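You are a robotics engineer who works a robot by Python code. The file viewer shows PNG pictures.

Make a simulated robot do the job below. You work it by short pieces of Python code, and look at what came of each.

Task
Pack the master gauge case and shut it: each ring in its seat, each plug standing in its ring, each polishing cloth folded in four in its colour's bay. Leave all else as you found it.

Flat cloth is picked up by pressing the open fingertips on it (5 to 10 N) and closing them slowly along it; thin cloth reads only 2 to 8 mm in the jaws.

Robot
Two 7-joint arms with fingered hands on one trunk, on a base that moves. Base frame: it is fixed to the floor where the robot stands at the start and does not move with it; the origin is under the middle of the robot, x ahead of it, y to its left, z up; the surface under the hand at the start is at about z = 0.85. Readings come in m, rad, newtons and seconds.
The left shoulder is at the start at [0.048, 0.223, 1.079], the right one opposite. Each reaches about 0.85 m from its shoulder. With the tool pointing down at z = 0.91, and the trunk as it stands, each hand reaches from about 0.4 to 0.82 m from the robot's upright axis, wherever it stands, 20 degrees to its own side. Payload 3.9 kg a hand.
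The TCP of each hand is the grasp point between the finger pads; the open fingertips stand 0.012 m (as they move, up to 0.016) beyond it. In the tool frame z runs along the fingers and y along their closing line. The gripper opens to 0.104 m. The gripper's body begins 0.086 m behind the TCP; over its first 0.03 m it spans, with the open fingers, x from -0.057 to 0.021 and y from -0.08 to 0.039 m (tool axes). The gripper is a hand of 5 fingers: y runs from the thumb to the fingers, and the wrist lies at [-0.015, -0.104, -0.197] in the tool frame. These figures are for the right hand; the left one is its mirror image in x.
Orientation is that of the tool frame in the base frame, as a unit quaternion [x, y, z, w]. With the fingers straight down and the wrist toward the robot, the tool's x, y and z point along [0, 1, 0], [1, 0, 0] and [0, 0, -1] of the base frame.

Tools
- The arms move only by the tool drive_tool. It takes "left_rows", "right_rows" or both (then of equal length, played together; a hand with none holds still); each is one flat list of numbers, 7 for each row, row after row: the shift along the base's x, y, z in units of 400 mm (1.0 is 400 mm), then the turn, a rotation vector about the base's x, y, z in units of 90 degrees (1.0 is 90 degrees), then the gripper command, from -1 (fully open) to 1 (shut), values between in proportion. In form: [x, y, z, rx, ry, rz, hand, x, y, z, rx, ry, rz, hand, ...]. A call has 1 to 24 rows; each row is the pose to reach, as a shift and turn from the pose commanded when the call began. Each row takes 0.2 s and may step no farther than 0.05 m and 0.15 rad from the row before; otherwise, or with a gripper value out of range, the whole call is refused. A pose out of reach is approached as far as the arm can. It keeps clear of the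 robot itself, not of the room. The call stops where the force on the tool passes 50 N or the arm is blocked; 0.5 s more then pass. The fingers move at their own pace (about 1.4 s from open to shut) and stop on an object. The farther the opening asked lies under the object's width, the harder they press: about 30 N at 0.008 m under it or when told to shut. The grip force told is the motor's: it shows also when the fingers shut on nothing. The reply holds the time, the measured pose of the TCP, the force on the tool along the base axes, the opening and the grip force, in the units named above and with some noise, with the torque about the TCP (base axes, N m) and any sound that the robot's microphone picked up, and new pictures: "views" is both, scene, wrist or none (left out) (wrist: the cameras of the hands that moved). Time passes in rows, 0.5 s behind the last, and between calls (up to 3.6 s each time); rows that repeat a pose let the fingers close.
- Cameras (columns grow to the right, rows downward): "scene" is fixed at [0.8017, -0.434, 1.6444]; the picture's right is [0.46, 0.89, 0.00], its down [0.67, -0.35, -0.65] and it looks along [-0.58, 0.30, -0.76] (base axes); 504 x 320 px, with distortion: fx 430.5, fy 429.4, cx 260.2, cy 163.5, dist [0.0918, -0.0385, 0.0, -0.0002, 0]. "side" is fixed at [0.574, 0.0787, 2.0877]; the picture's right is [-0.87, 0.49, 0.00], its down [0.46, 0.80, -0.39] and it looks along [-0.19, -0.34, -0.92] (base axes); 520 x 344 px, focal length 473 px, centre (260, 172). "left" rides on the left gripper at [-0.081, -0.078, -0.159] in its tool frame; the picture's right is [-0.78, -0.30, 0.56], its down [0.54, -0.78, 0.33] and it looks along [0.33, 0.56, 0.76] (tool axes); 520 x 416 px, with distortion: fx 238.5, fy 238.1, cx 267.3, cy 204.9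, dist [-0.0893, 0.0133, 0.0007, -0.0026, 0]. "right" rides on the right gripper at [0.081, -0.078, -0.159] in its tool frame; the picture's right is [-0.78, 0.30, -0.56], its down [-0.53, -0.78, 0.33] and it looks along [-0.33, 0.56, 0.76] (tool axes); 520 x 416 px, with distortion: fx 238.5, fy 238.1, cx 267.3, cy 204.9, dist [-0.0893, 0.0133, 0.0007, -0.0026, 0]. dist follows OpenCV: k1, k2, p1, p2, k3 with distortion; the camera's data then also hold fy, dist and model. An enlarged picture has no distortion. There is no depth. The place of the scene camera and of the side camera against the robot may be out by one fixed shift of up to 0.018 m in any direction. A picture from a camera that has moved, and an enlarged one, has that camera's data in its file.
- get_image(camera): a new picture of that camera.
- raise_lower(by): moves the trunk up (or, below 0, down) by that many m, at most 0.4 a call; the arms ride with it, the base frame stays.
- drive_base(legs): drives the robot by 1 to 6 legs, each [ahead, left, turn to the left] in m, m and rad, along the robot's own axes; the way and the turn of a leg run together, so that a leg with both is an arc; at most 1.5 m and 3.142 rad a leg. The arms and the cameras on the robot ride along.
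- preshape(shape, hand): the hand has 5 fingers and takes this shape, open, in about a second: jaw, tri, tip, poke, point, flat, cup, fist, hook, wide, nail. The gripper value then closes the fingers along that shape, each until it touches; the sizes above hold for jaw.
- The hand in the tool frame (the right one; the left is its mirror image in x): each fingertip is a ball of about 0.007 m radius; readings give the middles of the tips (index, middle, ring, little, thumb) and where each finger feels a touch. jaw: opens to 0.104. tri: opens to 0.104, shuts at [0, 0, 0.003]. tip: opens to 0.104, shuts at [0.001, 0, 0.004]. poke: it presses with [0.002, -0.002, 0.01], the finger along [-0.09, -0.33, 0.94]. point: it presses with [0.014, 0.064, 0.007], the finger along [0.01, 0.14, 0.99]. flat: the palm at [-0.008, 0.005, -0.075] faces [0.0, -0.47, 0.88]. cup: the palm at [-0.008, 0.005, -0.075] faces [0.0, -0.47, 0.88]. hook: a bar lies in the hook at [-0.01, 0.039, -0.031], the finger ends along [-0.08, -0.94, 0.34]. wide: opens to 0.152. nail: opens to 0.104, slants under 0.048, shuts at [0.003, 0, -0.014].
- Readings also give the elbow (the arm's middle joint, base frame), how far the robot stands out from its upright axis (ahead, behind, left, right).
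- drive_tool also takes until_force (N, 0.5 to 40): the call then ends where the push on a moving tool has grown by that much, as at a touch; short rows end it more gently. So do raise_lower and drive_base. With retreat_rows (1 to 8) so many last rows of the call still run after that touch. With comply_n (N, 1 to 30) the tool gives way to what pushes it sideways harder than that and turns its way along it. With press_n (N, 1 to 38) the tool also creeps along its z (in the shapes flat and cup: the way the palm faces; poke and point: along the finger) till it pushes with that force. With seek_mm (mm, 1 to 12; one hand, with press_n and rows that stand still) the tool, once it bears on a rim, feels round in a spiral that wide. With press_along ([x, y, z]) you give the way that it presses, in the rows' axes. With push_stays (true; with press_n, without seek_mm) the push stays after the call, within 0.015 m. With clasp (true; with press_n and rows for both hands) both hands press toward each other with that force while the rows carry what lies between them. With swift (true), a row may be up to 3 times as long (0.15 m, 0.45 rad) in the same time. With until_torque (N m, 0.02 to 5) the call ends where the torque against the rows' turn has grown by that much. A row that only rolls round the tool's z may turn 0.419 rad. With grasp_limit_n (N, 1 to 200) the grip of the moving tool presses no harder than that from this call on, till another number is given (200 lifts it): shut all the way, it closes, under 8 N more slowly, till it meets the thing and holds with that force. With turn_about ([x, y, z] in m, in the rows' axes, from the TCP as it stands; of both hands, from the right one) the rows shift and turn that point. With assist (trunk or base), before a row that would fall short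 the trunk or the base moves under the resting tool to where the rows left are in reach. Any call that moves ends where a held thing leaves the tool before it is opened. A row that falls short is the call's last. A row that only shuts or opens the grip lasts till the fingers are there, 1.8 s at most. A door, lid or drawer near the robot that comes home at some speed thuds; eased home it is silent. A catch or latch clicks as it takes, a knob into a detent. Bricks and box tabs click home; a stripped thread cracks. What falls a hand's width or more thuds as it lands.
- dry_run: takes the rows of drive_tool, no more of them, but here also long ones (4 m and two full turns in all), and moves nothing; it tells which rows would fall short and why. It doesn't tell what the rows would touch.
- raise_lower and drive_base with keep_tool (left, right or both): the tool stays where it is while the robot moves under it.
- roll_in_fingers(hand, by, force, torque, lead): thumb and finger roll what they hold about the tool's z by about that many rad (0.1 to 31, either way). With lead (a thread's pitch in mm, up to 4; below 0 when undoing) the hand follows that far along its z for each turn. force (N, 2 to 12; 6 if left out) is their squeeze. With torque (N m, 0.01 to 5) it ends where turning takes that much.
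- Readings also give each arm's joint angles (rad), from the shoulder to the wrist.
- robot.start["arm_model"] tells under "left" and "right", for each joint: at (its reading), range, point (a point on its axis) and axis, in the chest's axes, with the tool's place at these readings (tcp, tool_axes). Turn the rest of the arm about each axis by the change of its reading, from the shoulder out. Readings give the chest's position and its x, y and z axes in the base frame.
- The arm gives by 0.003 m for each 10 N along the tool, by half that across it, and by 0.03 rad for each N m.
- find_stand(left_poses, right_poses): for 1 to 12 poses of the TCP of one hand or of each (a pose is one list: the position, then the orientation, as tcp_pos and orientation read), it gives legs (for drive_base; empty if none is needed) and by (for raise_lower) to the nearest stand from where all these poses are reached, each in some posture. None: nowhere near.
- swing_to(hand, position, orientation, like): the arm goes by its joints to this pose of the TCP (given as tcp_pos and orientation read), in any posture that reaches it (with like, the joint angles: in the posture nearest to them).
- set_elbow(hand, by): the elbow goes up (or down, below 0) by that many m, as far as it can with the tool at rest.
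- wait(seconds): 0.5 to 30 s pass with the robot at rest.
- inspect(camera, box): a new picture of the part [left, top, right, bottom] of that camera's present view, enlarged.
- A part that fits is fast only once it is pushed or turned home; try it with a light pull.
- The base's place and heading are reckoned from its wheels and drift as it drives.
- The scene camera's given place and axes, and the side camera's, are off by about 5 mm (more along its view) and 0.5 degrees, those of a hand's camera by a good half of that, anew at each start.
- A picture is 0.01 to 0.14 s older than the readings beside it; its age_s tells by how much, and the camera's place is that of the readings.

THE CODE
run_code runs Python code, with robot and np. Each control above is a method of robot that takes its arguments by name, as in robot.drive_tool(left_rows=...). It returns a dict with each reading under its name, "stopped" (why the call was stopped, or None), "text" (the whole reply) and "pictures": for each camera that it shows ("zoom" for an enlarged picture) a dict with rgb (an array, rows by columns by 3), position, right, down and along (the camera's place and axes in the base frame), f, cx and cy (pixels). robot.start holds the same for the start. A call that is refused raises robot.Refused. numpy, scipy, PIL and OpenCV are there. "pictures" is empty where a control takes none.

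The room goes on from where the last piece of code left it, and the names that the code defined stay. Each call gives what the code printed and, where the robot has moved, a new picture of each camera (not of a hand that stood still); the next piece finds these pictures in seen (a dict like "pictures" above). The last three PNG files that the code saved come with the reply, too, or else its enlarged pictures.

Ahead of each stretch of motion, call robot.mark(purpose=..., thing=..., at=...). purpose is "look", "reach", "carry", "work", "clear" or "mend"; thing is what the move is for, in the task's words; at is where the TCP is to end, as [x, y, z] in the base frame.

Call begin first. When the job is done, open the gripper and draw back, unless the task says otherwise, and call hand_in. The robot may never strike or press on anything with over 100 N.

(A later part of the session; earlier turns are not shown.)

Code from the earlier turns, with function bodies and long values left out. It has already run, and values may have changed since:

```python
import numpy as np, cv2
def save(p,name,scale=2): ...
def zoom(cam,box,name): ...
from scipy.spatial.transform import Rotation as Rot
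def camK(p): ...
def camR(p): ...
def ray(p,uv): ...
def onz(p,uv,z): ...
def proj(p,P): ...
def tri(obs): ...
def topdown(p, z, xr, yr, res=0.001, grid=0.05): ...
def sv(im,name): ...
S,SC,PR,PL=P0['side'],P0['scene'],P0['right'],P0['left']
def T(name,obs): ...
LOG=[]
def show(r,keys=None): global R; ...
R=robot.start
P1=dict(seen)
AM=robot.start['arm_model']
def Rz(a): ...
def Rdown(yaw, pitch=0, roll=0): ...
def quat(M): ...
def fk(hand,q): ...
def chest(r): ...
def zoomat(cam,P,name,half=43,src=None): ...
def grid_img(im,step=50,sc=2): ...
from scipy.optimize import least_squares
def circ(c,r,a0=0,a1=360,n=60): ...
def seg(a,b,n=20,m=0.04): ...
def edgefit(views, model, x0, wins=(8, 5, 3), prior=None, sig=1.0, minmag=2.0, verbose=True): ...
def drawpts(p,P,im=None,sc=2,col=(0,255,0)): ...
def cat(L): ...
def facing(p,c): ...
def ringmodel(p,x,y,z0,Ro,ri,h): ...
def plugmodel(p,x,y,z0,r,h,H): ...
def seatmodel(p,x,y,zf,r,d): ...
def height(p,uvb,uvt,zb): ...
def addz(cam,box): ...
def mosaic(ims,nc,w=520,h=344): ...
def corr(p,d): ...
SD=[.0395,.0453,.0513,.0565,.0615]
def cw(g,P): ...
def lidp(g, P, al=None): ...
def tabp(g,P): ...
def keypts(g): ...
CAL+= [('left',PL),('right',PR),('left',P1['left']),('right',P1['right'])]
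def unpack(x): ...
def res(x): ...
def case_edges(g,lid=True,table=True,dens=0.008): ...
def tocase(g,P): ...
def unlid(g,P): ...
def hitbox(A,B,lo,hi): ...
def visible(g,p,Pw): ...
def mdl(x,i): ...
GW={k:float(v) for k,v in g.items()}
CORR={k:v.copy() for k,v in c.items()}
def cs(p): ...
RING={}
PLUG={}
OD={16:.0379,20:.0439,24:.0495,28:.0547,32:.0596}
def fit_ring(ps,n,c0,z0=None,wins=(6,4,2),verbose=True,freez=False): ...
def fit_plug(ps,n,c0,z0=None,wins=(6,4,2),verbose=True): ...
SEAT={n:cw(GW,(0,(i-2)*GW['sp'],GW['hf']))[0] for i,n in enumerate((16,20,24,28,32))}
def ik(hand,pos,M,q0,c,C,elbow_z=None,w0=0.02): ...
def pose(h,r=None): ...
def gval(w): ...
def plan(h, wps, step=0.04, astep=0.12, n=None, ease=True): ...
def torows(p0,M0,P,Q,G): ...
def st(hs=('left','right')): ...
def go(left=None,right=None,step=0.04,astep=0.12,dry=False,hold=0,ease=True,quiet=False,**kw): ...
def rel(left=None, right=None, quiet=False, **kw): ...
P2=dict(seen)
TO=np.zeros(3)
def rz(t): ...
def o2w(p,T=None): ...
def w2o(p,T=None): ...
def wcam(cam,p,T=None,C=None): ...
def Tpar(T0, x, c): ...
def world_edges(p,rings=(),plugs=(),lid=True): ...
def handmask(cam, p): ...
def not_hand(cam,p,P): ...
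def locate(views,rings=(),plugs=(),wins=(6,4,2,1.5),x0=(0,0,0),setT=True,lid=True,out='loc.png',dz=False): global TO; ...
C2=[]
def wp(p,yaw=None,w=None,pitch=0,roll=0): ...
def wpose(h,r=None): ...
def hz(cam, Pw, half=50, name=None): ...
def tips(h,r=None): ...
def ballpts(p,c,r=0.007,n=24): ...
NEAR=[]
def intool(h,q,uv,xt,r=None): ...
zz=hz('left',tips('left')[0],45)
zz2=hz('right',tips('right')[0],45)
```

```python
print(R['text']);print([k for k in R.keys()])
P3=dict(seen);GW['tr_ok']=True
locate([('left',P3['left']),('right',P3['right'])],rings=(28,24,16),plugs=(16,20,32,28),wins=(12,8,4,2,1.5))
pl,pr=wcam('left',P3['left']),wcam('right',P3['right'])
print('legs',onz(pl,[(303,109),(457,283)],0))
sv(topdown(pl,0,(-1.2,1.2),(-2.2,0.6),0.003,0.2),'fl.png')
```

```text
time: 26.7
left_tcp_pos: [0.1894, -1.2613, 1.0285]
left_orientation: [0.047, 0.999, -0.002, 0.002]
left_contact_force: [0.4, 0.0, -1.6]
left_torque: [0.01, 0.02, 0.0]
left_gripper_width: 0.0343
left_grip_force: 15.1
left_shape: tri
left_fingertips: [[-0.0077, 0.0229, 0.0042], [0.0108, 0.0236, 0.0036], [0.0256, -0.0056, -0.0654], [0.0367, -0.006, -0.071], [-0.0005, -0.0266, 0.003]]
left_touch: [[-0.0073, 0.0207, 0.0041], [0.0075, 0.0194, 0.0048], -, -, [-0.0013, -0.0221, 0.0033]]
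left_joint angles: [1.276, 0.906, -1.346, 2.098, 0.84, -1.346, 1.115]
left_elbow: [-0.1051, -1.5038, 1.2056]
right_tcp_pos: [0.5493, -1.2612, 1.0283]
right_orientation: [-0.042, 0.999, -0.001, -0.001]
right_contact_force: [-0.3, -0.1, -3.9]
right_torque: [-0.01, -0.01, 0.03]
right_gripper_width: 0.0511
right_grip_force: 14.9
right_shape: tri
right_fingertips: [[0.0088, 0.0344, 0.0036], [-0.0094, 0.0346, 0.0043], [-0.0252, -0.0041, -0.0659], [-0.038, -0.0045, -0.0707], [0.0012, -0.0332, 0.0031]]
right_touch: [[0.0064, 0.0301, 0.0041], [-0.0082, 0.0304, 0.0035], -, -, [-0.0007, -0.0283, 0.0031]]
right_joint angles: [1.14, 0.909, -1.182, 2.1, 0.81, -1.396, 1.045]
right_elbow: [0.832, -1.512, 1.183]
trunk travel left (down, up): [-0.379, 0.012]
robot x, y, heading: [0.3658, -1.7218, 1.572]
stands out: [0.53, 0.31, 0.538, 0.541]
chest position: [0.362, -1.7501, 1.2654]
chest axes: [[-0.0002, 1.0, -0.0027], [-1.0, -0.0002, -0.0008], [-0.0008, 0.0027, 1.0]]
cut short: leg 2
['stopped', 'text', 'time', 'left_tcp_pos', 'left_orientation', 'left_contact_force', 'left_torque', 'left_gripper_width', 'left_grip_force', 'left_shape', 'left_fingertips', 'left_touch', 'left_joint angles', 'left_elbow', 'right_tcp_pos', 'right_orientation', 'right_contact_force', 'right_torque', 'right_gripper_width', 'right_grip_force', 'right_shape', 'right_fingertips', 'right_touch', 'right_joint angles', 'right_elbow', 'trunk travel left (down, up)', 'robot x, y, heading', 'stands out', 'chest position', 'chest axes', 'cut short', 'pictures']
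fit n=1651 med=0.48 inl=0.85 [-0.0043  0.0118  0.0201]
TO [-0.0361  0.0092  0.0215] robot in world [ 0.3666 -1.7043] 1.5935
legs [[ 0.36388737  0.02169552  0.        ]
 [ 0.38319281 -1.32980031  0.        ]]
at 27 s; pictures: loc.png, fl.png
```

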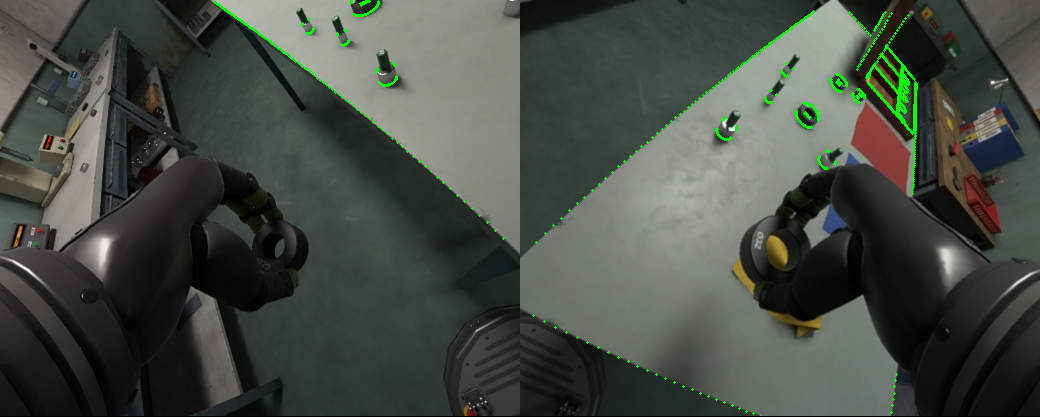

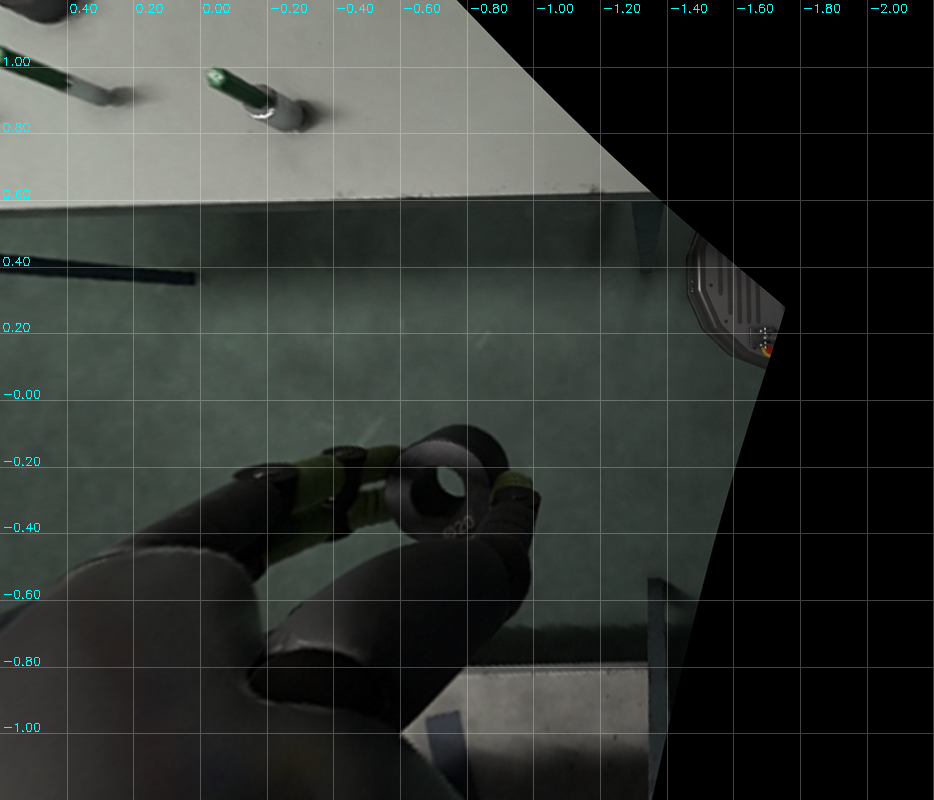

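```python
r=show(robot.drive_base(legs=[[0.0,-0.61,0.0]]));st()
```

```text
left tcp [ 0.7875 -1.255   1.0287] yaw 84.6 z [ 0.004 -0.004 -1.   ] F [0.3, -0.1, -1.1] w 0.0343 grip 14.9 elbow [0.4939, -1.4988, 1.2053] q [1.276, 0.904, -1.346, 2.098, 0.84, -1.346, 1.115]
right tcp [ 1.1462 -1.2558  1.028 ] yaw 94.8 z [-0.002 -0.002 -1.   ] F [0.7, 0.7, -2.1] w 0.051 grip 14.6 elbow [1.4334, -1.5084, 1.1811] q [1.14, 0.911, -1.183, 2.1, 0.81, -1.396, 1.045]
left_touch: [[-0.007, 0.0202, 0.0036], [0.008, 0.0186, 0.0035], -, -, [-0.0019, -0.0216, 0.0031]] | right_touch: [[0.0073, 0.0301, 0.0045], [-0.0076, 0.0299, 0.004], -, -, [0.0, -0.0288, 0.0019]] | robot x, y, heading: [0.9624, -1.7162, 1.576] | chest position: [0.9612, -1.7443, 1.2641]
at 30 s; pictures: scene, right, left, side
```

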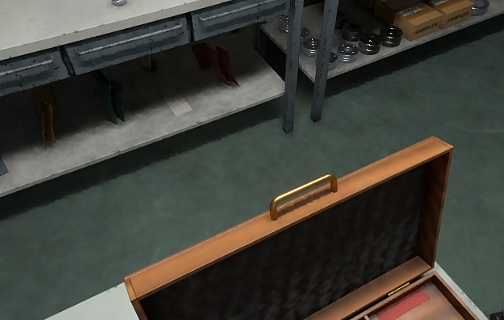

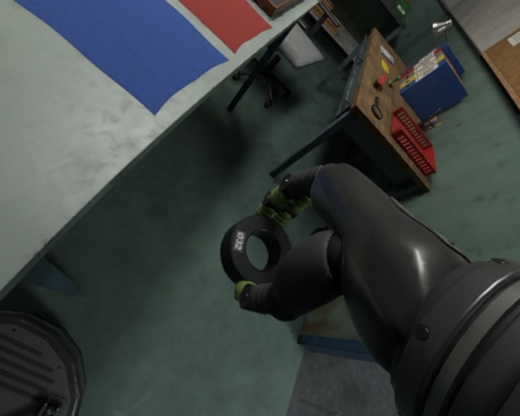

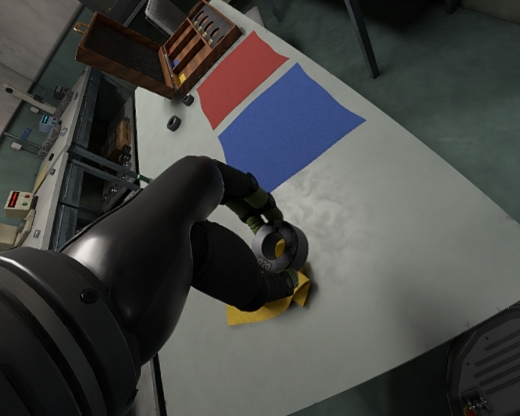

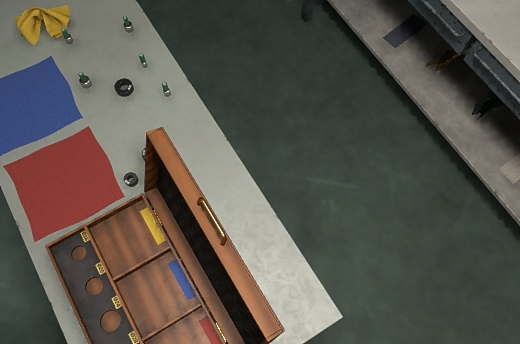

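```python
P4=dict(seen)
locate([('left',P4['left']),('right',P4['right'])],rings=(24,16),wins=(12,8,4,2,1.5))
pl,pr=wcam('left',P4['left']),wcam('right',P4['right'])
print('desk leg',onz(pl,[(376,77)],0),onz(pr,[(272,175)],0),'table legs',onz(pr,[(230,110),(78,290)],0))
q=wcam('scene',P1['scene'])
im=cv2.resize(np.asarray(P1['scene']['rgb']).astype(np.uint8),None,fx=3,fy=3,interpolation=cv2.INTER_CUBIC)
for x in np.arange(-0.3,0.21,0.1):
    for z in np.arange(0.3,1.21,0.1):
        u,v=(proj(q,[x,-0.13,z])[0]+.5)*3
        cv2.circle(im,(int(u),int(v)),2,(0,255,0),-1);cv2.putText(im,'%.1f,%.1f'%(x,z),(int(u)+3,int(v)),0,0.35,(255,255,0),1)
sv(im[:800,400:1100],'m1.png')
```

```text
fit n=1399 med=0.27 inl=0.87 [-0.002  -0.0059  0.0013]
TO [-0.0404  0.0019  0.0229] robot in world [ 0.961  -1.6918] 1.5989
desk leg [ 1.41264951 -0.17357082  0.        ] [ 1.41671401 -0.16536942  0.        ] table legs [[ 0.90837759  0.04649784  0.        ]
 [ 0.95860723 -1.31722999  0.        ]]
at 30 s; pictures: loc.png, m1.png
```

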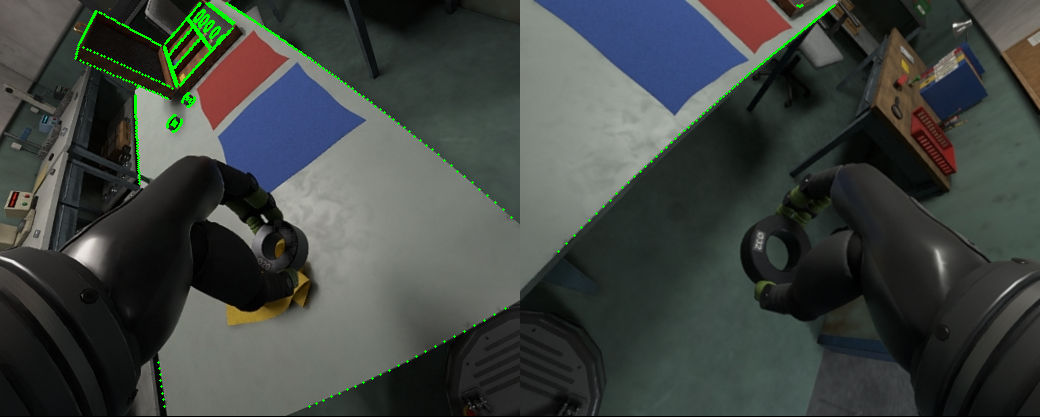

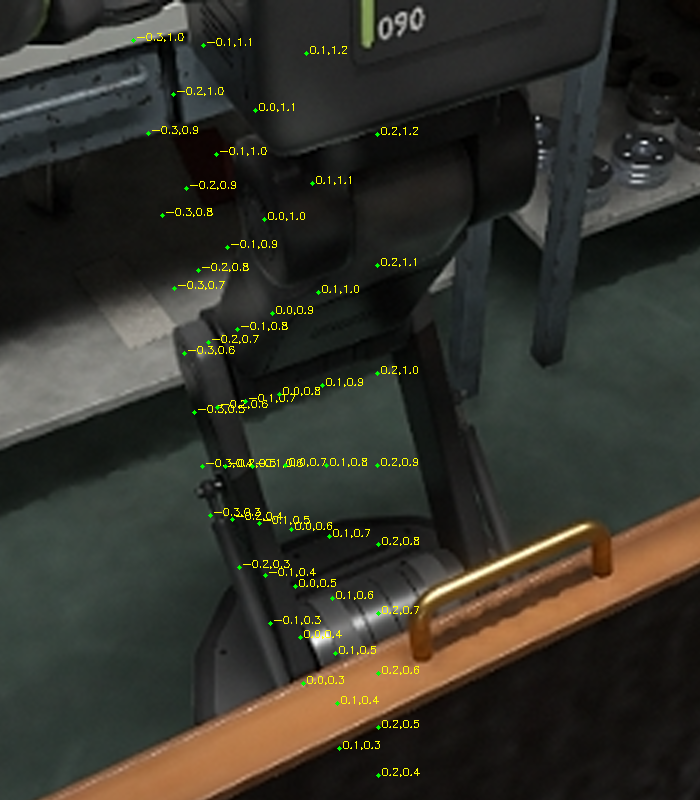

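```python
def chest_at(x,y,hd,z=1.265):
    f=np.clip((1.265-z)/0.182,0,3);off=-0.028+0.036*f;pit=7.6*max(0,(f-0.0))
    return np.array([x,y,z])+Rz(hd)@[off,0,0],Rz(hd)@Rot.from_euler('y',pit,degrees=True).as_matrix()
def boxdist(P,c,C):
    L=(P-c)@C;d=np.maximum(np.maximum(np.array([-0.13,-0.15,-0.17])-L,L-np.array([0.09,0.15,0.07])),0);return np.linalg.norm(d,axis=1).min()
QN=np.array([0.95,0.85,-1.3,1.9,0.6,-1.05,1.0])
def evalpose(h,pos,yaw,stand,pitch=0,roll=0,q0=None):
    c,C=chest_at(*stand);M=Rdown(yaw,pitch,roll)
    q,e,a,pts=ik(h,np.array(pos,float),M,QN if q0 is None else q0,c,C)
    t=np.linspace(0,1,10)[:,None];arm=np.vstack([(pts[1]+(pts[3]-pts[1])*t)[4:],pts[3]+(pts[5]-pts[3])*t])
    lo,hi=np.array(AM[h]['range']).T
    return dict(q=q.round(2),err=round(e+0.1*a,4),ext=round(np.linalg.norm(pts[5]-pts[1]),3),self=round(boxdist(arm,c,C),3),lim=round(np.minimum(q-lo,hi-q).min(),2),elbow=pts[3].round(2))
stand=(1.11,-0.48,145)
print('R seat32',evalpose('right',SEAT[32]+[0,0,.01],128,stand))
for n,yaw in ((20,125),(16,125),(16,160),(24,110),(28,100),(32,100)): print('L seat',n,yaw,evalpose('left',SEAT[n]+[0,0,.01],yaw,stand))
for n,yaw in ((16,170),(24,175),(28,195)): print('L ring',n,evalpose('left',np.r_[RING[n],.867],yaw,stand))
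for n,yaw in ((20,190),(16,200),(32,210),(28,215),(24,225)): print('L plug',n,evalpose('left',np.r_[PLUG[n],.895],yaw,stand))
```

```text
R seat32 {'q': array([ 0.89,  0.77, -1.27,  1.76,  0.44, -1.29,  1.36]), 'err': np.float64(0.0), 'ext': np.float64(0.433), 'self': np.float64(0.17), 'lim': np.float64(0.72), 'elbow': array([ 1.19, -0.  ,  1.11])}
L seat 20 125 {'q': array([ 0.77,  0.53, -1.48,  2.17,  0.22, -1.45,  1.23]), 'err': np.float64(0.0), 'ext': np.float64(0.331), 'self': np.float64(0.146), 'lim': np.float64(0.35), 'elbow': array([ 0.72, -0.66,  1.06])}
L seat 16 125 {'q': array([ 0.63,  0.83, -1.49,  2.42,  0.08, -1.39,  1.23]), 'err': np.float64(0.0), 'ext': np.float64(0.261), 'self': np.float64(0.112), 'lim': np.float64(0.09), 'elbow': array([ 0.73, -0.76,  1.07])}
L seat 16 160 {'q': array([ 0.55,  0.58, -1.45,  2.36, -0.03, -1.93,  1.67]), 'err': np.float64(0.0), 'ext': np.float64(0.279), 'self': np.float64(0.101), 'lim': np.float64(0.08), 'elbow': array([ 0.76, -0.7 ,  1.02])}
L seat 24 110 {'q': array([ 0.93,  0.33, -1.49,  1.85,  0.43, -1.2 ,  0.96]), 'err': np.float64(0.0), 'ext': np.float64(0.412), 'self': np.float64(0.13), 'lim': np.float64(0.66), 'elbow': array([ 0.71, -0.58,  1.08])}
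L seat 28 100 {'q': array([ 1.03,  0.09, -1.49,  1.43,  0.65, -0.99,  0.67]), 'err': np.float64(0.0), 'ext': np.float64(0.502), 'self': np.float64(0.108), 'lim': np.float64(0.49), 'elbow': array([ 0.74, -0.5 ,  1.1 ])}
L seat 32 100 {'q': array([ 1.07, -0.26, -1.41,  0.84,  0.78, -0.85,  0.41]), 'err': np.float64(0.0001), 'ext': np.float64(0.592), 'self': np.float64(0.076), 'lim': np.float64(0.14), 'elbow': array([ 0.81, -0.42,  1.12])}
L ring 16 {'q': array([ 0.67,  1.22, -1.32,  2.19,  0.29, -1.27,  1.67]), 'err': np.float64(0.0), 'ext': np.float64(0.326), 'self': np.float64(0.209), 'lim': np.float64(0.33), 'elbow': array([ 0.73, -0.86,  1.16])}
L ring 24 {'q': array([ 0.74,  1.3 , -1.3 ,  1.98,  0.43, -1.07,  1.58]), 'err': np.float64(0.0), 'ext': np.float64(0.381), 'self': np.float64(0.213), 'lim': np.float64(0.54), 'elbow': array([ 0.73, -0.87,  1.19])}
L ring 28 {'q': array([ 0.85,  1.71, -1.65,  1.79,  0.48, -0.64,  1.77]), 'err': np.float64(0.0001), 'ext': np.float64(0.425), 'self': np.float64(0.221), 'lim': np.float64(0.72), 'elbow': array([ 0.8 , -0.94,  1.28])}
L plug 20 {'q': array([ 0.84,  1.45, -1.31,  1.51,  0.81, -0.78,  1.28]), 'err': np.float64(0.0), 'ext': np.float64(0.486), 'self': np.float64(0.219), 'lim': np.float64(1.0), 'elbow': array([ 0.75, -0.9 ,  1.23])}
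L plug 16 {'q': array([ 0.84,  1.62, -1.46,  1.42,  0.93, -0.6 ,  1.3 ]), 'err': np.float64(0.0), 'ext': np.float64(0.504), 'self': np.float64(0.221), 'lim': np.float64(0.95), 'elbow': array([ 0.78, -0.92,  1.26])}
L plug 32 {'q': array([ 1.1 ,  2.02, -1.95,  2.03,  0.4 , -0.75,  1.92]), 'err': np.float64(0.0001), 'ext': np.float64(0.368), 'self': np.float64(0.21), 'lim': np.float64(0.49), 'elbow': array([ 0.89, -0.97,  1.31])}
L plug 28 {'q': array([ 0.73,  1.55, -1.46,  0.89,  1.5 , -0.47,  0.86]), 'err': np.float64(0.0001), 'ext': np.float64(0.586), 'self': np.float64(0.221), 'lim': np.float64(0.86), 'elbow': array([ 0.77, -0.92,  1.25])}
L plug 24 {'q': array([ 1.14,  2.03, -2.05,  1.51,  0.83, -0.44,  1.61]), 'err': np.float64(0.0), 'ext': np.float64(0.487), 'self': np.float64(0.209), 'lim': np.float64(0.52), 'elbow': array([ 0.9 , -0.98,  1.31])}
at 30 s; pictures: none, as the robot has not moved
```

```python
def base_w():
    x,y,h=R['robot x, y, heading'];p=o2w([x,y,0]);return np.array([p[0],p[1],h+TO[2]])
def twist(a,b):
    d=rz(a[2]).T@[b[0]-a[0],b[1]-a[1],0];th=(b[2]-a[2]+np.pi)%(2*np.pi)-np.pi
    if abs(th)<1e-4:return [float(d[0]),float(d[1]),0.0]
    V=np.array([[np.sin(th),-(1-np.cos(th))],[1-np.cos(th),np.sin(th)]])/th
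    v=np.linalg.solve(V,d[:2]);return [float(v[0]),float(v[1]),float(th)]
def ride(p,yaw,frm,to):
    # the place (now, at stand frm) that rides to p when the base goes to stand to
    l=rz(to[2]).T@(np.array(p,float)-[to[0],to[1],0]);return rz(frm[2])@l+[frm[0],frm[1],0],yaw+np.degrees(frm[2]-to[2])
b0=base_w();b1=np.array([1.32,-1.34,np.radians(180)]);b2=np.array([1.11,-0.49,np.radians(143)])
pl_,yl=ride(SEAT[20]+[0,-0.01,0.12],125,b0,b2);pr_,yr=ride(SEAT[32]+[0,-0.01,0.12],128,b0,b2)
print(pl_,yl,pr_,yr,twist(b0,b1),twist(b1,b2))
go([wp(pl_,yl)],[wp(pr_,yr)],step=0.035)
print(R['stands out'])
r=show(robot.drive_base(legs=[twist(b0,b1)]));st();print(base_w())
```

```text
[ 0.92012518 -1.36910012  0.98682209] 73.6085844537049 [ 1.14893084 -1.17644166  0.98682209] 76.6085844537049 [-0.013482471805453627, -0.5560454435498787, 1.5427212317813517] [0.47710392131089707, -0.7524475869865465, -0.6457718232379017]
left tcp [ 0.9302 -1.3935  0.987 ] yaw 72.4 z [ 0.  0. -1.] F [-0.2, -0.2, -1.6] w 0.0339 grip 14.8 elbow [0.5862, -1.441, 1.1489] q [1.152, 0.543, -1.51, 2.381, 0.56, -1.639, 1.419]
right tcp [ 1.1639 -1.2042  0.9864] yaw 75.1 z [ 0.001  0.004 -1.   ] F [-0.4, -0.3, -2.6] w 0.051 grip 14.7 elbow [1.3978, -1.4798, 1.1559] q [1.093, 0.768, -1.211, 1.881, 0.625, -1.496, 1.283]
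left_touch: [[-0.0071, 0.02, 0.0039], [0.0079, 0.0186, 0.0042], -, -, [-0.001, -0.0222, 0.0027]] | right_touch: [[0.0051, 0.0294, 0.0044], [-0.0088, 0.0295, 0.0042], -, -, [-0.0002, -0.0288, 0.0034]] | left joints allow a turn about the tool's z of: [4.363, -1.396] | right joints allow a turn about the tool's z of: [1.92, -3.665] | robot x, y, heading: [0.9624, -1.7161, 1.576] | chest position: [0.9638, -1.7444, 1.265]
[0.577, 0.31, 0.436, 0.512]
left tcp [ 1.0051 -1.3908  0.9864] yaw 161.2 z [ 0.002  0.001 -1.   ] F [0.3, -0.9, -1.3] w 0.0335 grip 15.0 elbow [1.0451, -1.733, 1.1499] q [1.15, 0.545, -1.511, 2.382, 0.559, -1.637, 1.419]
right tcp [ 0.8218 -1.1532  0.9871] yaw 163.7 z [-0.007 -0.    -1.   ] F [0.2, 0.4, -3.0] w 0.0514 grip 15.8 elbow [1.1033, -0.9218, 1.1574] q [1.093, 0.766, -1.211, 1.883, 0.625, -1.497, 1.285]
left_touch: [[-0.0074, 0.0199, 0.0044], [0.0078, 0.0187, 0.0047], -, -, [-0.0005, -0.0223, 0.0036]] | right_touch: [[0.0078, 0.0302, 0.0037], [-0.0076, 0.0303, 0.0043], -, -, [-0.0005, -0.0283, 0.0027]] | robot x, y, heading: [1.3267, -1.3652, 3.12] | chest position: [1.3555, -1.3653, 1.2654] | cut short: leg 1
[ 1.31712783 -1.33255592  3.14287142]
at 37 s; pictures: scene, right, left, side
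```

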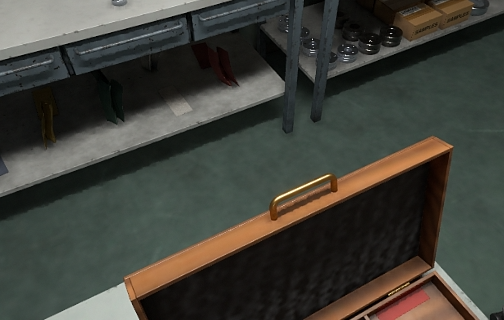

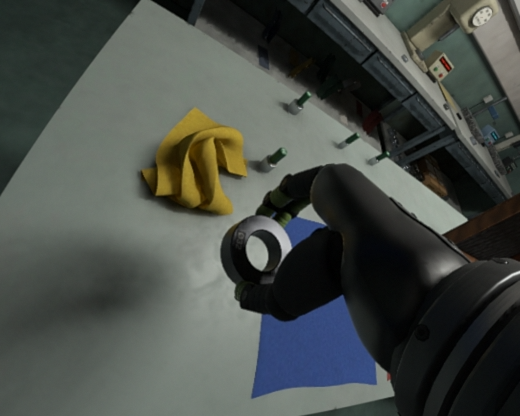

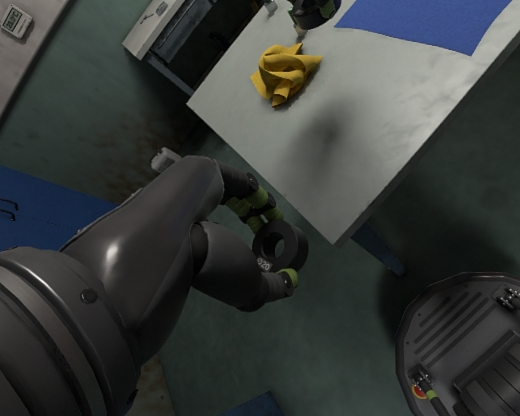

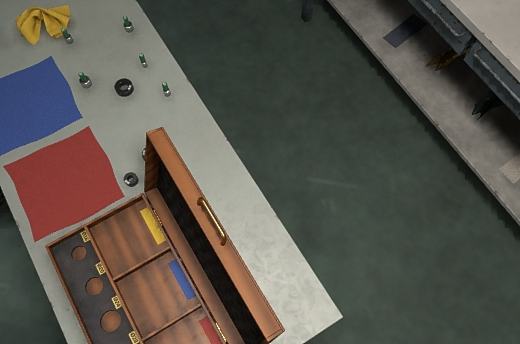

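```python
P5=dict(seen)
locate([('left',P5['left']),('right',P5['right'])],plugs=(24,28,16,20),wins=(12,8,4,2,1.5),lid=False)
YZ=[wcam('right',hz('right',[0.66,-1.17,0.86],80)),wcam('left',hz('left',[0.66,-1.17,0.86],55))]
sv(mosaic([z['rgb'] for z in YZ],2,h=417),'m1.png')
b0=base_w();bm=np.array([b0[0]-0.02,-1.08,b0[2]])
robot.mark(purpose='carry',thing='rings 20 and 32',at=w2o(SEAT[32]+[0,0,0.12]).tolist())
r=show(robot.drive_base(legs=[twist(b0,bm),twist(bm,b2)]));st();print(base_w())
```

```text
fit n=519 med=0.26 inl=0.84 [-0.005  -0.0092  0.0123]
TO [-0.0618 -0.0241  0.0352] robot in world [ 1.3121 -1.3418] 3.1552
left tcp [ 0.8818 -0.3144  0.9849] yaw 123.9 z [ 0.002 -0.001 -1.   ] F [0.4, -0.7, -1.6] w 0.0335 grip 15.2 elbow [0.7079, -0.6129, 1.1495] q [1.15, 0.545, -1.511, 2.381, 0.559, -1.637, 1.417]
right tcp [ 0.8783 -0.0155  0.9872] yaw 126.7 z [-0.003  0.001 -1.   ] F [-0.4, 0.5, -3.5] w 0.0514 grip 15.3 elbow [1.2412, -0.0032, 1.1562] q [1.093, 0.768, -1.211, 1.881, 0.625, -1.497, 1.283]
left_touch: [[-0.0067, 0.0194, 0.0045], [0.0078, 0.0185, 0.004], -, -, [-0.0011, -0.0223, 0.0035]] | right_touch: [[0.0066, 0.0299, 0.0044], [-0.0083, 0.0303, 0.0048], -, -, [-0.0009, -0.0278, 0.003]] | robot x, y, heading: [1.155, -0.4928, 2.471] | chest position: [1.1783, -0.5072, 1.2658]
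[ 1.10981156 -0.47593275  2.50618859]
at 43 s; pictures: scene, right, left, side, loc.png, m1.png
```

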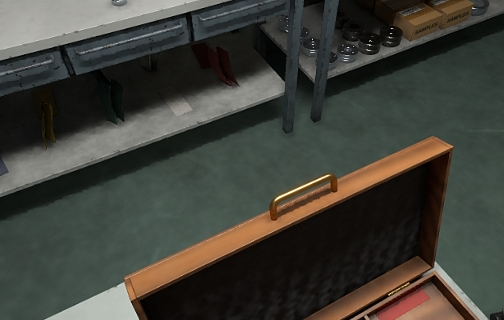

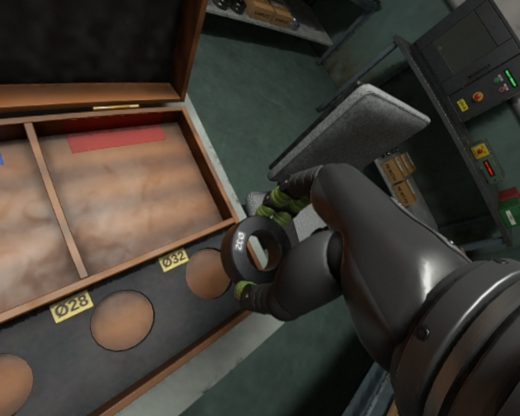

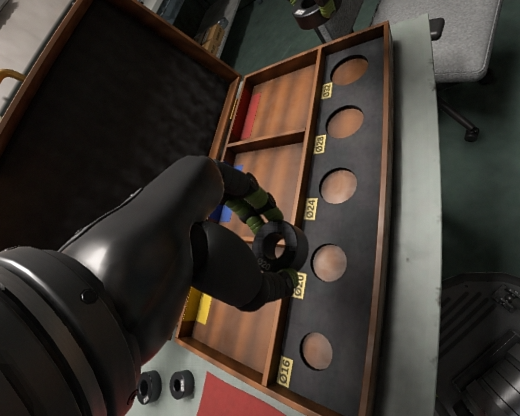

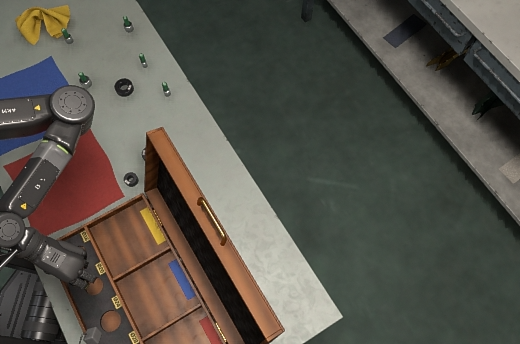

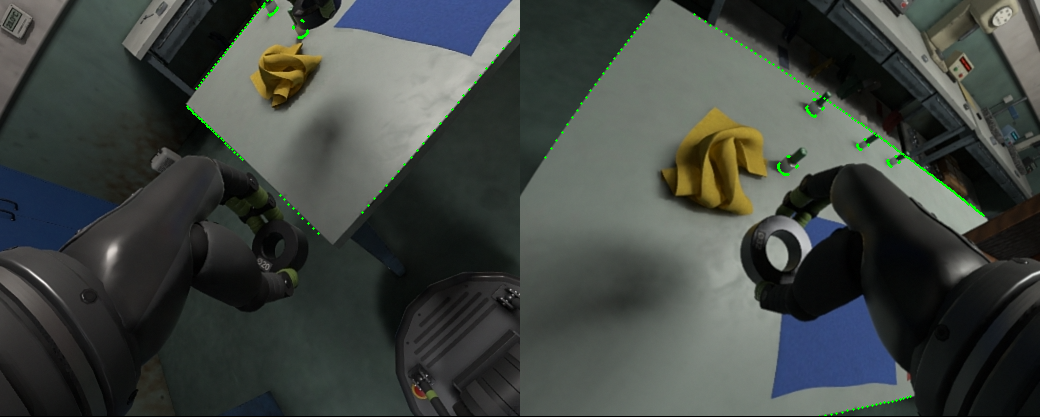

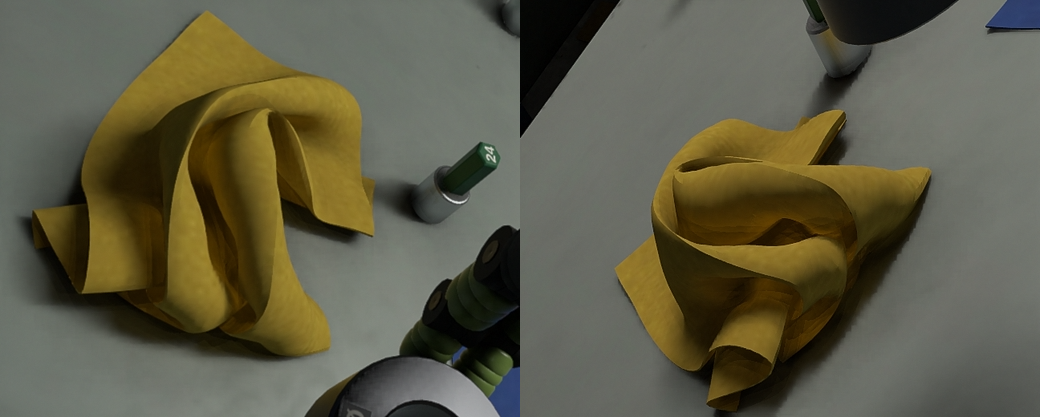

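```python
P6=dict(seen)
locate([('left',P6['left']),('right',P6['right'])],rings=(24,16),wins=(16,10,6,3,2,1.5))
for h in('left','right'): locate([(h,P6[h])],rings=(24,16),wins=(3,2,1.5),setT=False,out=None,dz=True)
def toolcam(h,z,r=None):
    # the picture's camera in the tool frame
    p,M=pose(h,r);q=corr(z,CORR[h]);q['position']=(q['position']-p)@M
    for k in('right','down','along'):q[k]=q[k]@M
    return q
ZH={h:robot.inspect(camera=h,box=b)['pictures']['zoom'] for h,b in(('left',[235,205,335,285]),('right',[205,205,315,293]))}
for h in ZH: q=toolcam(h,ZH[h]);print(h,q['position'].round(4),q['along'].round(4))
sv(np.hstack([grid_img(ZH[h]['rgb'],sc=1) for h in ZH]),'m1.png')
```

```text
fit n=1200 med=0.27 inl=0.92 [-0.0002 -0.0047 -0.005 ]
TO [-0.0598 -0.0229  0.0302] robot in world [ 1.1096 -0.4806] 2.5012
fit n=860 med=0.25 inl=0.92 [ 0.0003  0.0009  0.002  -0.0006]
fit n=347 med=0.26 inl=0.88 [0.0019 0.0012 0.0024 0.0012]
left [-0.0756 -0.0823 -0.1586] [0.3353 0.5545 0.7617]
right [ 0.0814 -0.0781 -0.1609] [-0.3333  0.5562  0.7612]
at 43 s; pictures: loc.png, m1.png
```

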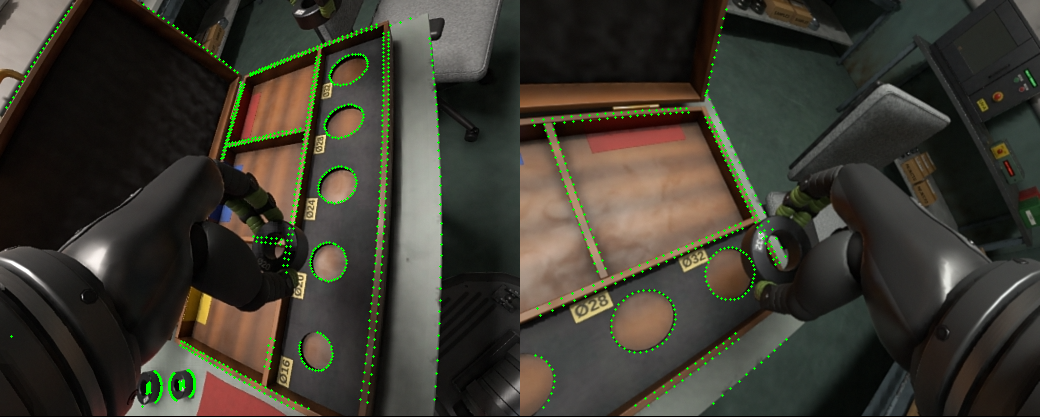

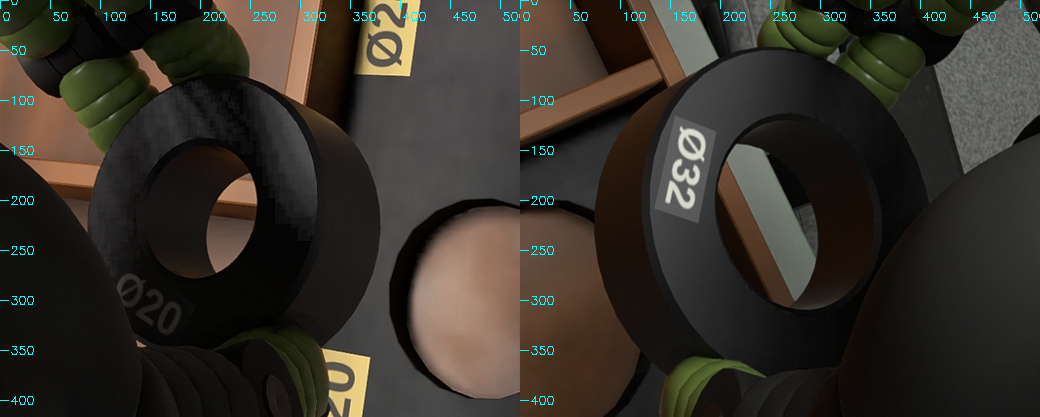

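```python
def tiltmodel(L,c,t):
    P,Tn=L;Rm=Rot.from_rotvec([t[0],t[1],0]).as_matrix();return (P-c)@Rm.T+c,Tn@Rm.T
def held_ring(h,n,z=None,out=None,x0=None,wins=(14,8,4,2)):
    p,M=wpose(h);c=p+M@(np.array([0,0,0.008]) if x0 is None else x0)
    if z is None: z=hz(h,c,52)
    q=wcam(h,z)
    def m(x,i):
        L=ringmodel(q,x[0],x[1],x[2]-0.009,OD[n]/2,n/2000+.00025,.018)
        return tiltmodel(L,x[:3],x[3:5]*10)
    x=edgefit([q],m,np.r_[c,0,0],wins=wins,prior=[.002,.002,.0015,.003,.003],minmag=1.0)
    off=(x[:3]-p)@M;ax=Rot.from_rotvec([x[3]*10,x[4]*10,0]).apply([0,0,1])
    print(h,'ring centre in tool',off.round(4),'tilt deg (world x,y)',np.degrees(x[3:5]*10).round(1))
    im=drawpts(q,m(x,0)[0],sc=1)
    return off,ax@M,im
HL=held_ring('left',20,ZH['left']);HR=held_ring('right',32,ZH['right'])
sv(np.hstack([HL[2],HR[2]]),'m1.png')
```

```text
fit n=65 med=1.06 inl=0.48 [ 0.8309 -0.3107  0.9756  0.0052 -0.0039]
left ring centre in tool [ 0.0003 -0.      0.0093] tilt deg (world x,y) [ 3.  -2.2]
fit n=89 med=0.24 inl=0.94 [ 8.190e-01 -1.290e-02  9.802e-01 -5.000e-04  1.000e-04]
right ring centre in tool [ 0.0003 -0.0011  0.007 ] tilt deg (world x,y) [-0.3  0.1]
at 43 s; pictures: m1.png
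```

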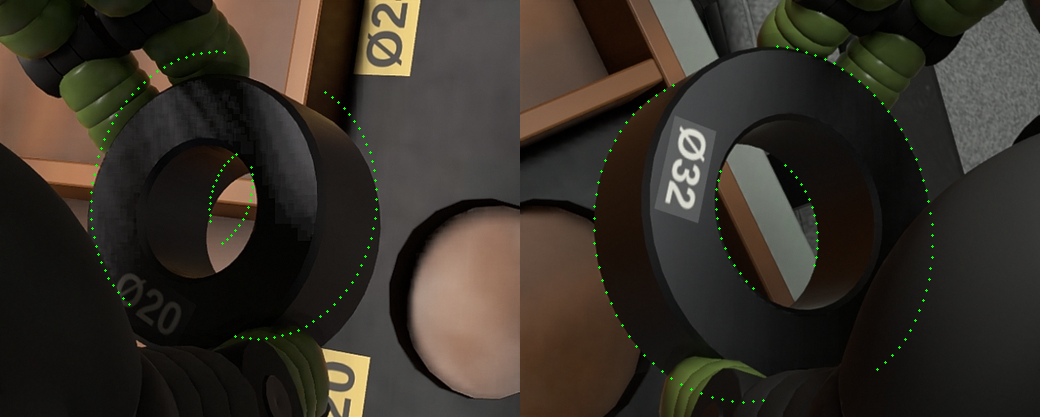

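```python
def fit6(cam,pics,T,rings=(),plugs=(),lid=True,wins=(4,2.5,1.5)):
    E=[];Q=[wcam(cam,p,T) for p in pics]
    for q in Q:
        P,Tn=world_edges(q,rings,plugs,lid);uv=proj(q,P);H,W=q['rgb'].shape[:2]
        k=not_hand(cam,q,P)&(uv[:,0]>4)&(uv[:,0]<W-4)&(uv[:,1]>4)&(uv[:,1]<H-4);E.append((P[k],Tn[k]))
    def mv(q,x):
        r=corr(q,x);r['cx']=q['cx'];r['cy']=q['cy'];return r
    x=edgefit([(lambda x,q=q:mv(q,x)) for q in Q],lambda x,i:E[i],np.zeros(6),wins=wins,sig=0.8,prior=[.01]*3+[.02]*3,verbose=False)
    # information matrix
    J=[]
    for q,(P,Tn) in zip(Q,E):
        uv=proj(mv(q,x),P);t=proj(mv(q,x),P+1e-4*Tn)-uv;t/=np.linalg.norm(t,axis=1,keepdims=True);n=np.c_[-t[:,1],t[:,0]]
        J.append(np.stack([((proj(mv(q,x+1e-5*np.eye(6)[k]),P)-uv)*n).sum(1)/1e-5 for k in range(6)],1)*238./q['f'])
    J=np.vstack(J);cov=np.linalg.inv(J.T@J/(1.5**2))
    return mv(Q[0],x),cov,x
allr=(16,20,24,28,32)
TS={0:np.zeros(3),2:np.array([0.0026,0.0051,0.0015]),3:np.array([-0.0361,0.0092,0.0215]),4:np.array([-0.0404,0.0019,0.0229]),5:np.array([-0.0618,-0.0241,0.0352]),6:TO.copy()}
VW=[]
for s,cam,pics,rg,pg in [(0,'left',[PL],(),()),(0,'right',[PR],(24,),(16,20,28)),(0,'left',[P1['left']]+[p for c_,p in CAL[8:11]],(),()),(0,'right',[P1['right']]+[p for c_,p in CAL[11:13]],(24,32),(16,28)),
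   (2,'left',[P2['left']]+[p for c_,p in C2[:3]],(20,28,32),allr),(2,'right',[P2['right']]+[p for c_,p in C2[3:]],(32,),(24,28,32)),
   (3,'right',[P3['right']],(28,24,16),(16,20,28,32)),(4,'left',[P4['left']],(24,16),()),(5,'right',[P5['right']],(),(24,28,16,20)),(6,'left',[P6['left']],(16,),()),(6,'right',[P6['right']],(),())]:
    q,cov,x=fit6(cam,pics,TS[s],rg,pg);VW.append((s,cam,pics[0],q,cov));print(s,cam,(x*1000).round(1),(np.sqrt(np.diag(cov))*1000).round(1))
TIPOB=[('left',zz,NEAR[0][2],None),('right',zz2,NEAR[1][2],None)]
rr=[l for l in LOG if abs(l['left_tcp_pos'][2]-0.9317)<1e-4][0]
def resb(x):
    C={'left':x[0:6],'right':x[6:12]};o=[(x[0:12])/np.array(([.003]*3+[.0045]*3)*2)]
    Ts={0:np.zeros(3)};Ts.update({s:TS[s]+x[12+3*i:15+3*i] for i,s in enumerate((2,3,4,5,6))})
    for s,cam,p,q,cov in VW:
        m=wcam(cam,p,Ts[s],C);Rm=camR(m);d=np.r_[Rm@(q['position']-m['position']),Rot.from_matrix(Rm@camR(q).T).as_rotvec()]
        L=np.linalg.cholesky(np.linalg.inv(cov+np.diag([.001**2]*3+[.002**2]*3)));o.append(L.T@d)
    for cam,z,uvs,sg in (('left',zz,[(277,228),(191.5,288)],1),('right',zz2,[(255.5,223),(338,284)],-1)):
        p,M=pose(cam,rr);t=p+np.array(rr[cam+'_fingertips'])[:2]@M.T
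        o.append(((proj(corr(z,C[cam]),t)+[sg*x[27],x[28]]-np.array(uvs))/4).ravel())
    o.append(x[27:29]/5);o.append(x[12:27]/0.05)
    return np.concatenate(o)
xx=np.r_[CORR['left'],CORR['right'],np.zeros(17)]
s_=least_squares(resb,xx,x_scale=np.r_[[1e-3]*27,1,1],loss='soft_l1');print((s_.x[:27]*1000).round(1),s_.x[27:],2*s_.cost,len(s_.fun))
```

```text
0 left [ 0.2 -0.1 -0.4 -1.8 -0.3  1.2] [1.1 0.8 0.7 1.3 1.9 0.9]
0 right [ 0.4  0.3  0.4  1.5 -1.4  1.2] [0.7 0.4 0.4 0.5 1.  0.5]
0 left [-0.1 -1.  -0.5 -1.4 -0.2  0.5] [0.7 0.7 0.7 1.  1.2 0.7]
0 right [ 0.1  1.   0.8  0.8 -0.6  1.2] [0.7 0.5 0.4 0.5 0.9 0.5]
2 left [-1.1 -2.5 -0.6 -3.5  1.5  1.6] [1.1 0.8 0.7 1.3 1.8 0.8]
2 right [-1.3  2.4 -0.1  2.5  2.5  0.5] [2.7 1.7 1.4 2.1 3.8 1.6]
3 right [ 2.2  0.3 -1.   1.6 -3.5  1.7] [0.5 0.6 0.3 0.9 0.8 0.9]
4 left [ 6.7  1.5  1.7  1.8 -7.4 -0.5] [1.1 0.5 0.4 0.7 1.3 0.7]
5 right [ 3.2  1.8 -0.8  1.6 -4.1 -3.4] [0.9 1.3 0.4 2.1 1.4 1.2]
6 left [ 0.  -1.6 -0.2 -2.9 -1.  -0.8] [0.4 0.5 0.2 1.  1.1 0.6]
6 right [-0.6  0.7  0.8  0.3  1.6 -3. ] [0.9 0.8 0.5 2.4 3.1 1.6]
[-1.9  4.2  2.3 -2.3  0.6  3.6  1.3 -0.2 -0.9  0.7 -2.4 -0.8 -0.4 -1.6
  0.2  0.6  0.4  0.4  2.  -5.3  0.8 -3.8 -1.8  4.6  0.3 -1.5  2.1] [6.17654088 7.67388893] 39.42198800501733 103
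at 43 s; pictures: none, as the robot has not moved
```

```python
CORR['left']=s_.x[:6].copy();CORR['right']=s_.x[6:12].copy()
locate([('left',P6['left']),('right',P6['right'])],rings=(24,16),wins=(3,2,1.5),out=None)
HL=held_ring('left',20,ZH['left'],x0=np.array([0,-0.003,0.008]),wins=(10,6,3,2));HR=held_ring('right',32,ZH['right'],wins=(10,6,3,2))
def fit_seat(h,n,z=None,wins=(8,4,2),half=50,c0=None):
    c0=SEAT[n] if c0 is None else c0
    if z is None:z=hz(h,c0,half)
    q=wcam(h,z);i=(16,20,24,28,32).index(n)
    P,_=circ(c0,SD[i]/2,n=72);k=not_hand(h,q,P)&visible(GW,q,P)
    m=lambda x,_:tuple(a[k] for a in circ((x[0],x[1],c0[2]),x[2],n=72))
    x=edgefit([q],m,[c0[0],c0[1],SD[i]/2],wins=wins,minmag=1.0);print('seat',n,'offset',(x[:2]-SEAT[n][:2]).round(4),'D',round(2*x[2],4))
    return np.r_[x[:2],c0[2]],drawpts(q,m(x,0)[0],sc=1)
a=fit_seat('left',20);b=fit_seat('right',32)
sv(mosaic([HL[2],HR[2],a[1],b[1]],2,h=417),'m1.png')
```

```text
fit n=1211 med=0.25 inl=0.90 [0.0016 0.0008 0.0019]
TO [-0.059  -0.0243  0.0321] robot in world [ 1.1112 -0.4798] 2.5031
fit n=94 med=0.24 inl=0.93 [ 8.333e-01 -3.141e-01  9.781e-01  4.000e-04 -7.000e-04]
left ring centre in tool [ 0.0015 -0.0037  0.0068] tilt deg (world x,y) [ 0.2 -0.4]
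fit n=91 med=0.25 inl=0.92 [ 8.198e-01 -1.280e-02  9.798e-01 -8.000e-04  4.000e-04]
right ring centre in tool [ 0.0003 -0.0012  0.0073] tilt deg (world x,y) [-0.4  0.2]
fit n=72 med=0.26 inl=0.97 [ 0.8327 -0.3105  0.0227]
seat 20 offset [0.0003 0.    ] D 0.0453
fit n=55 med=0.48 inl=0.96 [ 0.8245 -0.0117  0.0306]
seat 32 offset [-0.0001 -0.0001] D 0.0611
at 43 s; pictures: m1.png
```

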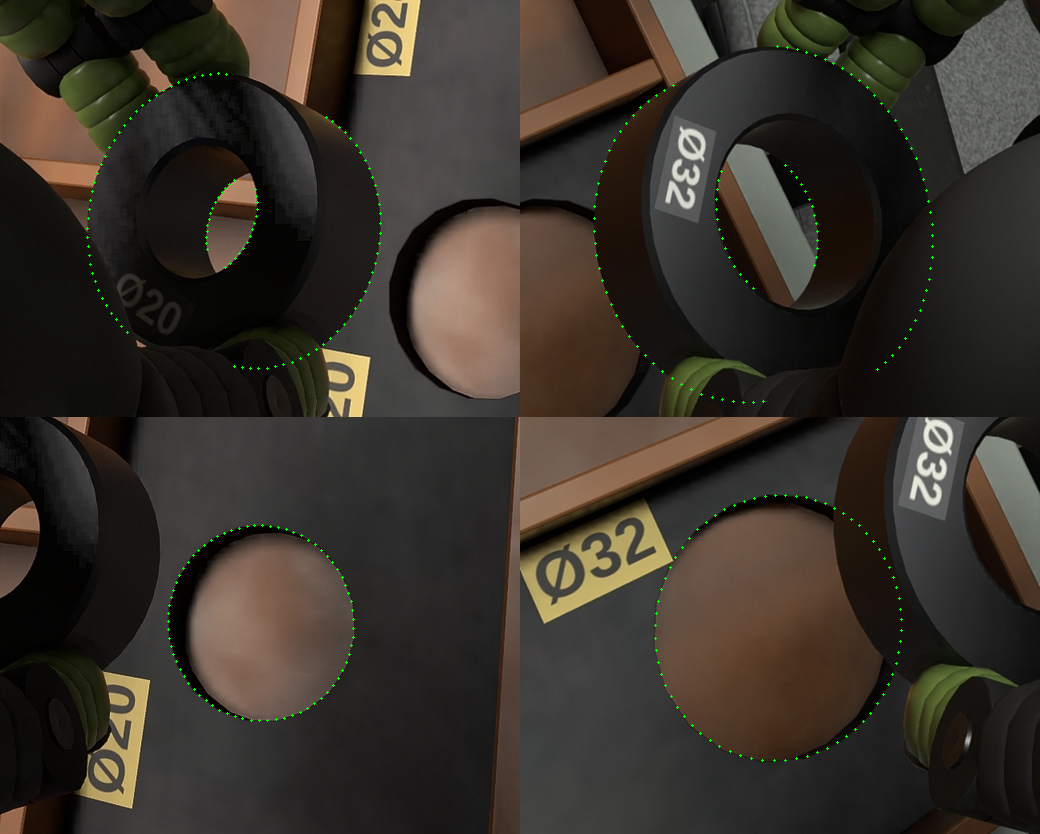

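```python
robot.mark(purpose='carry',thing='rings 20 and 32',at=w2o(SEAT[32]+[0,0,0.012]).tolist())
def over(n,off,yaw,zc): 
    M=Rdown(yaw);return np.r_[SEAT[n][:2],zc]-M@off
tl=over(20,HL[0],125,0.887);tr=over(32,HR[0],128,0.887)
go([wp(tl+[0,0,0.04],125),wp(tl,125)],[wp(tr+[0,0,0.04],128),wp(tr,128)],step=0.03)
def check(h,n,off,half=70,out=None):
    p,M=wpose(h);c=p+M@off;z=hz(h,c-[0,0,0.012],half);q=wcam(h,z)
    H=held_ring(h,n,z,x0=off,wins=(4,3,2));c=p+M@H[0]
    # seat rim, only where the ring does not hide it
    i=(16,20,24,28,32).index(n);P,Tn=circ(SEAT[n],SD[i]/2,n=90);k=not_hand(h,q,P)&visible(GW,q,P)
    for zz_ in np.linspace(c[2]-.009,c[2]+.009,7):
        X=P+(q['position']-P)*((zz_-P[:,2])/(q['position'][2]-P[:,2]))[:,None];k&=np.linalg.norm(X[:,:2]-c[:2],axis=1)>OD[n]/2+0.0015
    m=lambda x,_:(P[k]+[x[0],x[1],0],Tn[k])
    x=edgefit([q],m,[0,0],wins=(7,4,2),minmag=1.0,prior=[.002,.002])
    d=SEAT[n][:2]+x-c[:2];print(h,'ring',c.round(4),'seat offset',x.round(4),'n',k.sum(),'-> move',d.round(4))
    return d,drawpts(q,m(x,0)[0],im=H[2],sc=1,col=(255,0,0)),c
a=check('left',20,HL[0]);b=check('right',32,HR[0]);sv(np.hstack([a[1],b[1]]),'m1.png')
```

```text
left tcp [ 0.8807 -0.3115  0.8949] yaw 123.4 z [ 0.  0. -1.] F [0.3, 0.5, -1.7] w 0.0335 grip 15.0 elbow [0.722, -0.6357, 1.1091] q [0.995, 0.56, -1.662, 2.225, 0.305, -1.443, 1.417]
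right tcp [ 0.8849 -0.0143  0.8941] yaw 126.3 z [-0.001  0.002 -1.   ] F [0.0, -0.2, -3.2] w 0.0514 grip 15.1 elbow [1.2513, -0.0174, 1.121] q [0.932, 0.744, -1.274, 1.775, 0.461, -1.328, 1.344]
left_touch: [[-0.0076, 0.0203, 0.0036], [0.0075, 0.0191, 0.0046], -, -, [-0.0005, -0.0225, 0.0035]] | right_touch: [[0.0062, 0.0297, 0.0044], [-0.0082, 0.0301, 0.0039], -, -, [-0.0006, -0.0288, 0.0029]] | left joints allow a turn about the tool's z of: [1.222, -0.698] | right joints allow a turn about the tool's z of: [2.094, -3.491] | robot x, y, heading: [1.155, -0.4928, 2.471] | chest position: [1.1773, -0.5068, 1.2655]
fit n=94 med=0.19 inl=0.89 [ 8.316e-01 -3.090e-01  8.872e-01  1.000e-04 -7.000e-04]
left ring centre in tool [ 0.0006 -0.0015  0.0077] tilt deg (world x,y) [ 0.1 -0.4]
fit n=35 med=0.44 inl=0.94 [0.0009 0.0021]
left ring [ 0.8316 -0.309   0.8872] seat offset [0.0009 0.0021] n 37 -> move [0.0017 0.0006]
fit n=90 med=0.27 inl=0.90 [ 0.8262 -0.0113  0.8865 -0.0009 -0.0014]
right ring centre in tool [ 0.0004 -0.0011  0.0076] tilt deg (world x,y) [-0.5 -0.8]
fit n=38 med=0.48 inl=0.84 [0.0004 0.0013]
right ring [ 0.8262 -0.0113  0.8865] seat offset [0.0004 0.0013] n 36 -> move [-0.0012  0.001 ]
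at 44 s; pictures: scene, right, left, side, m1.png
```

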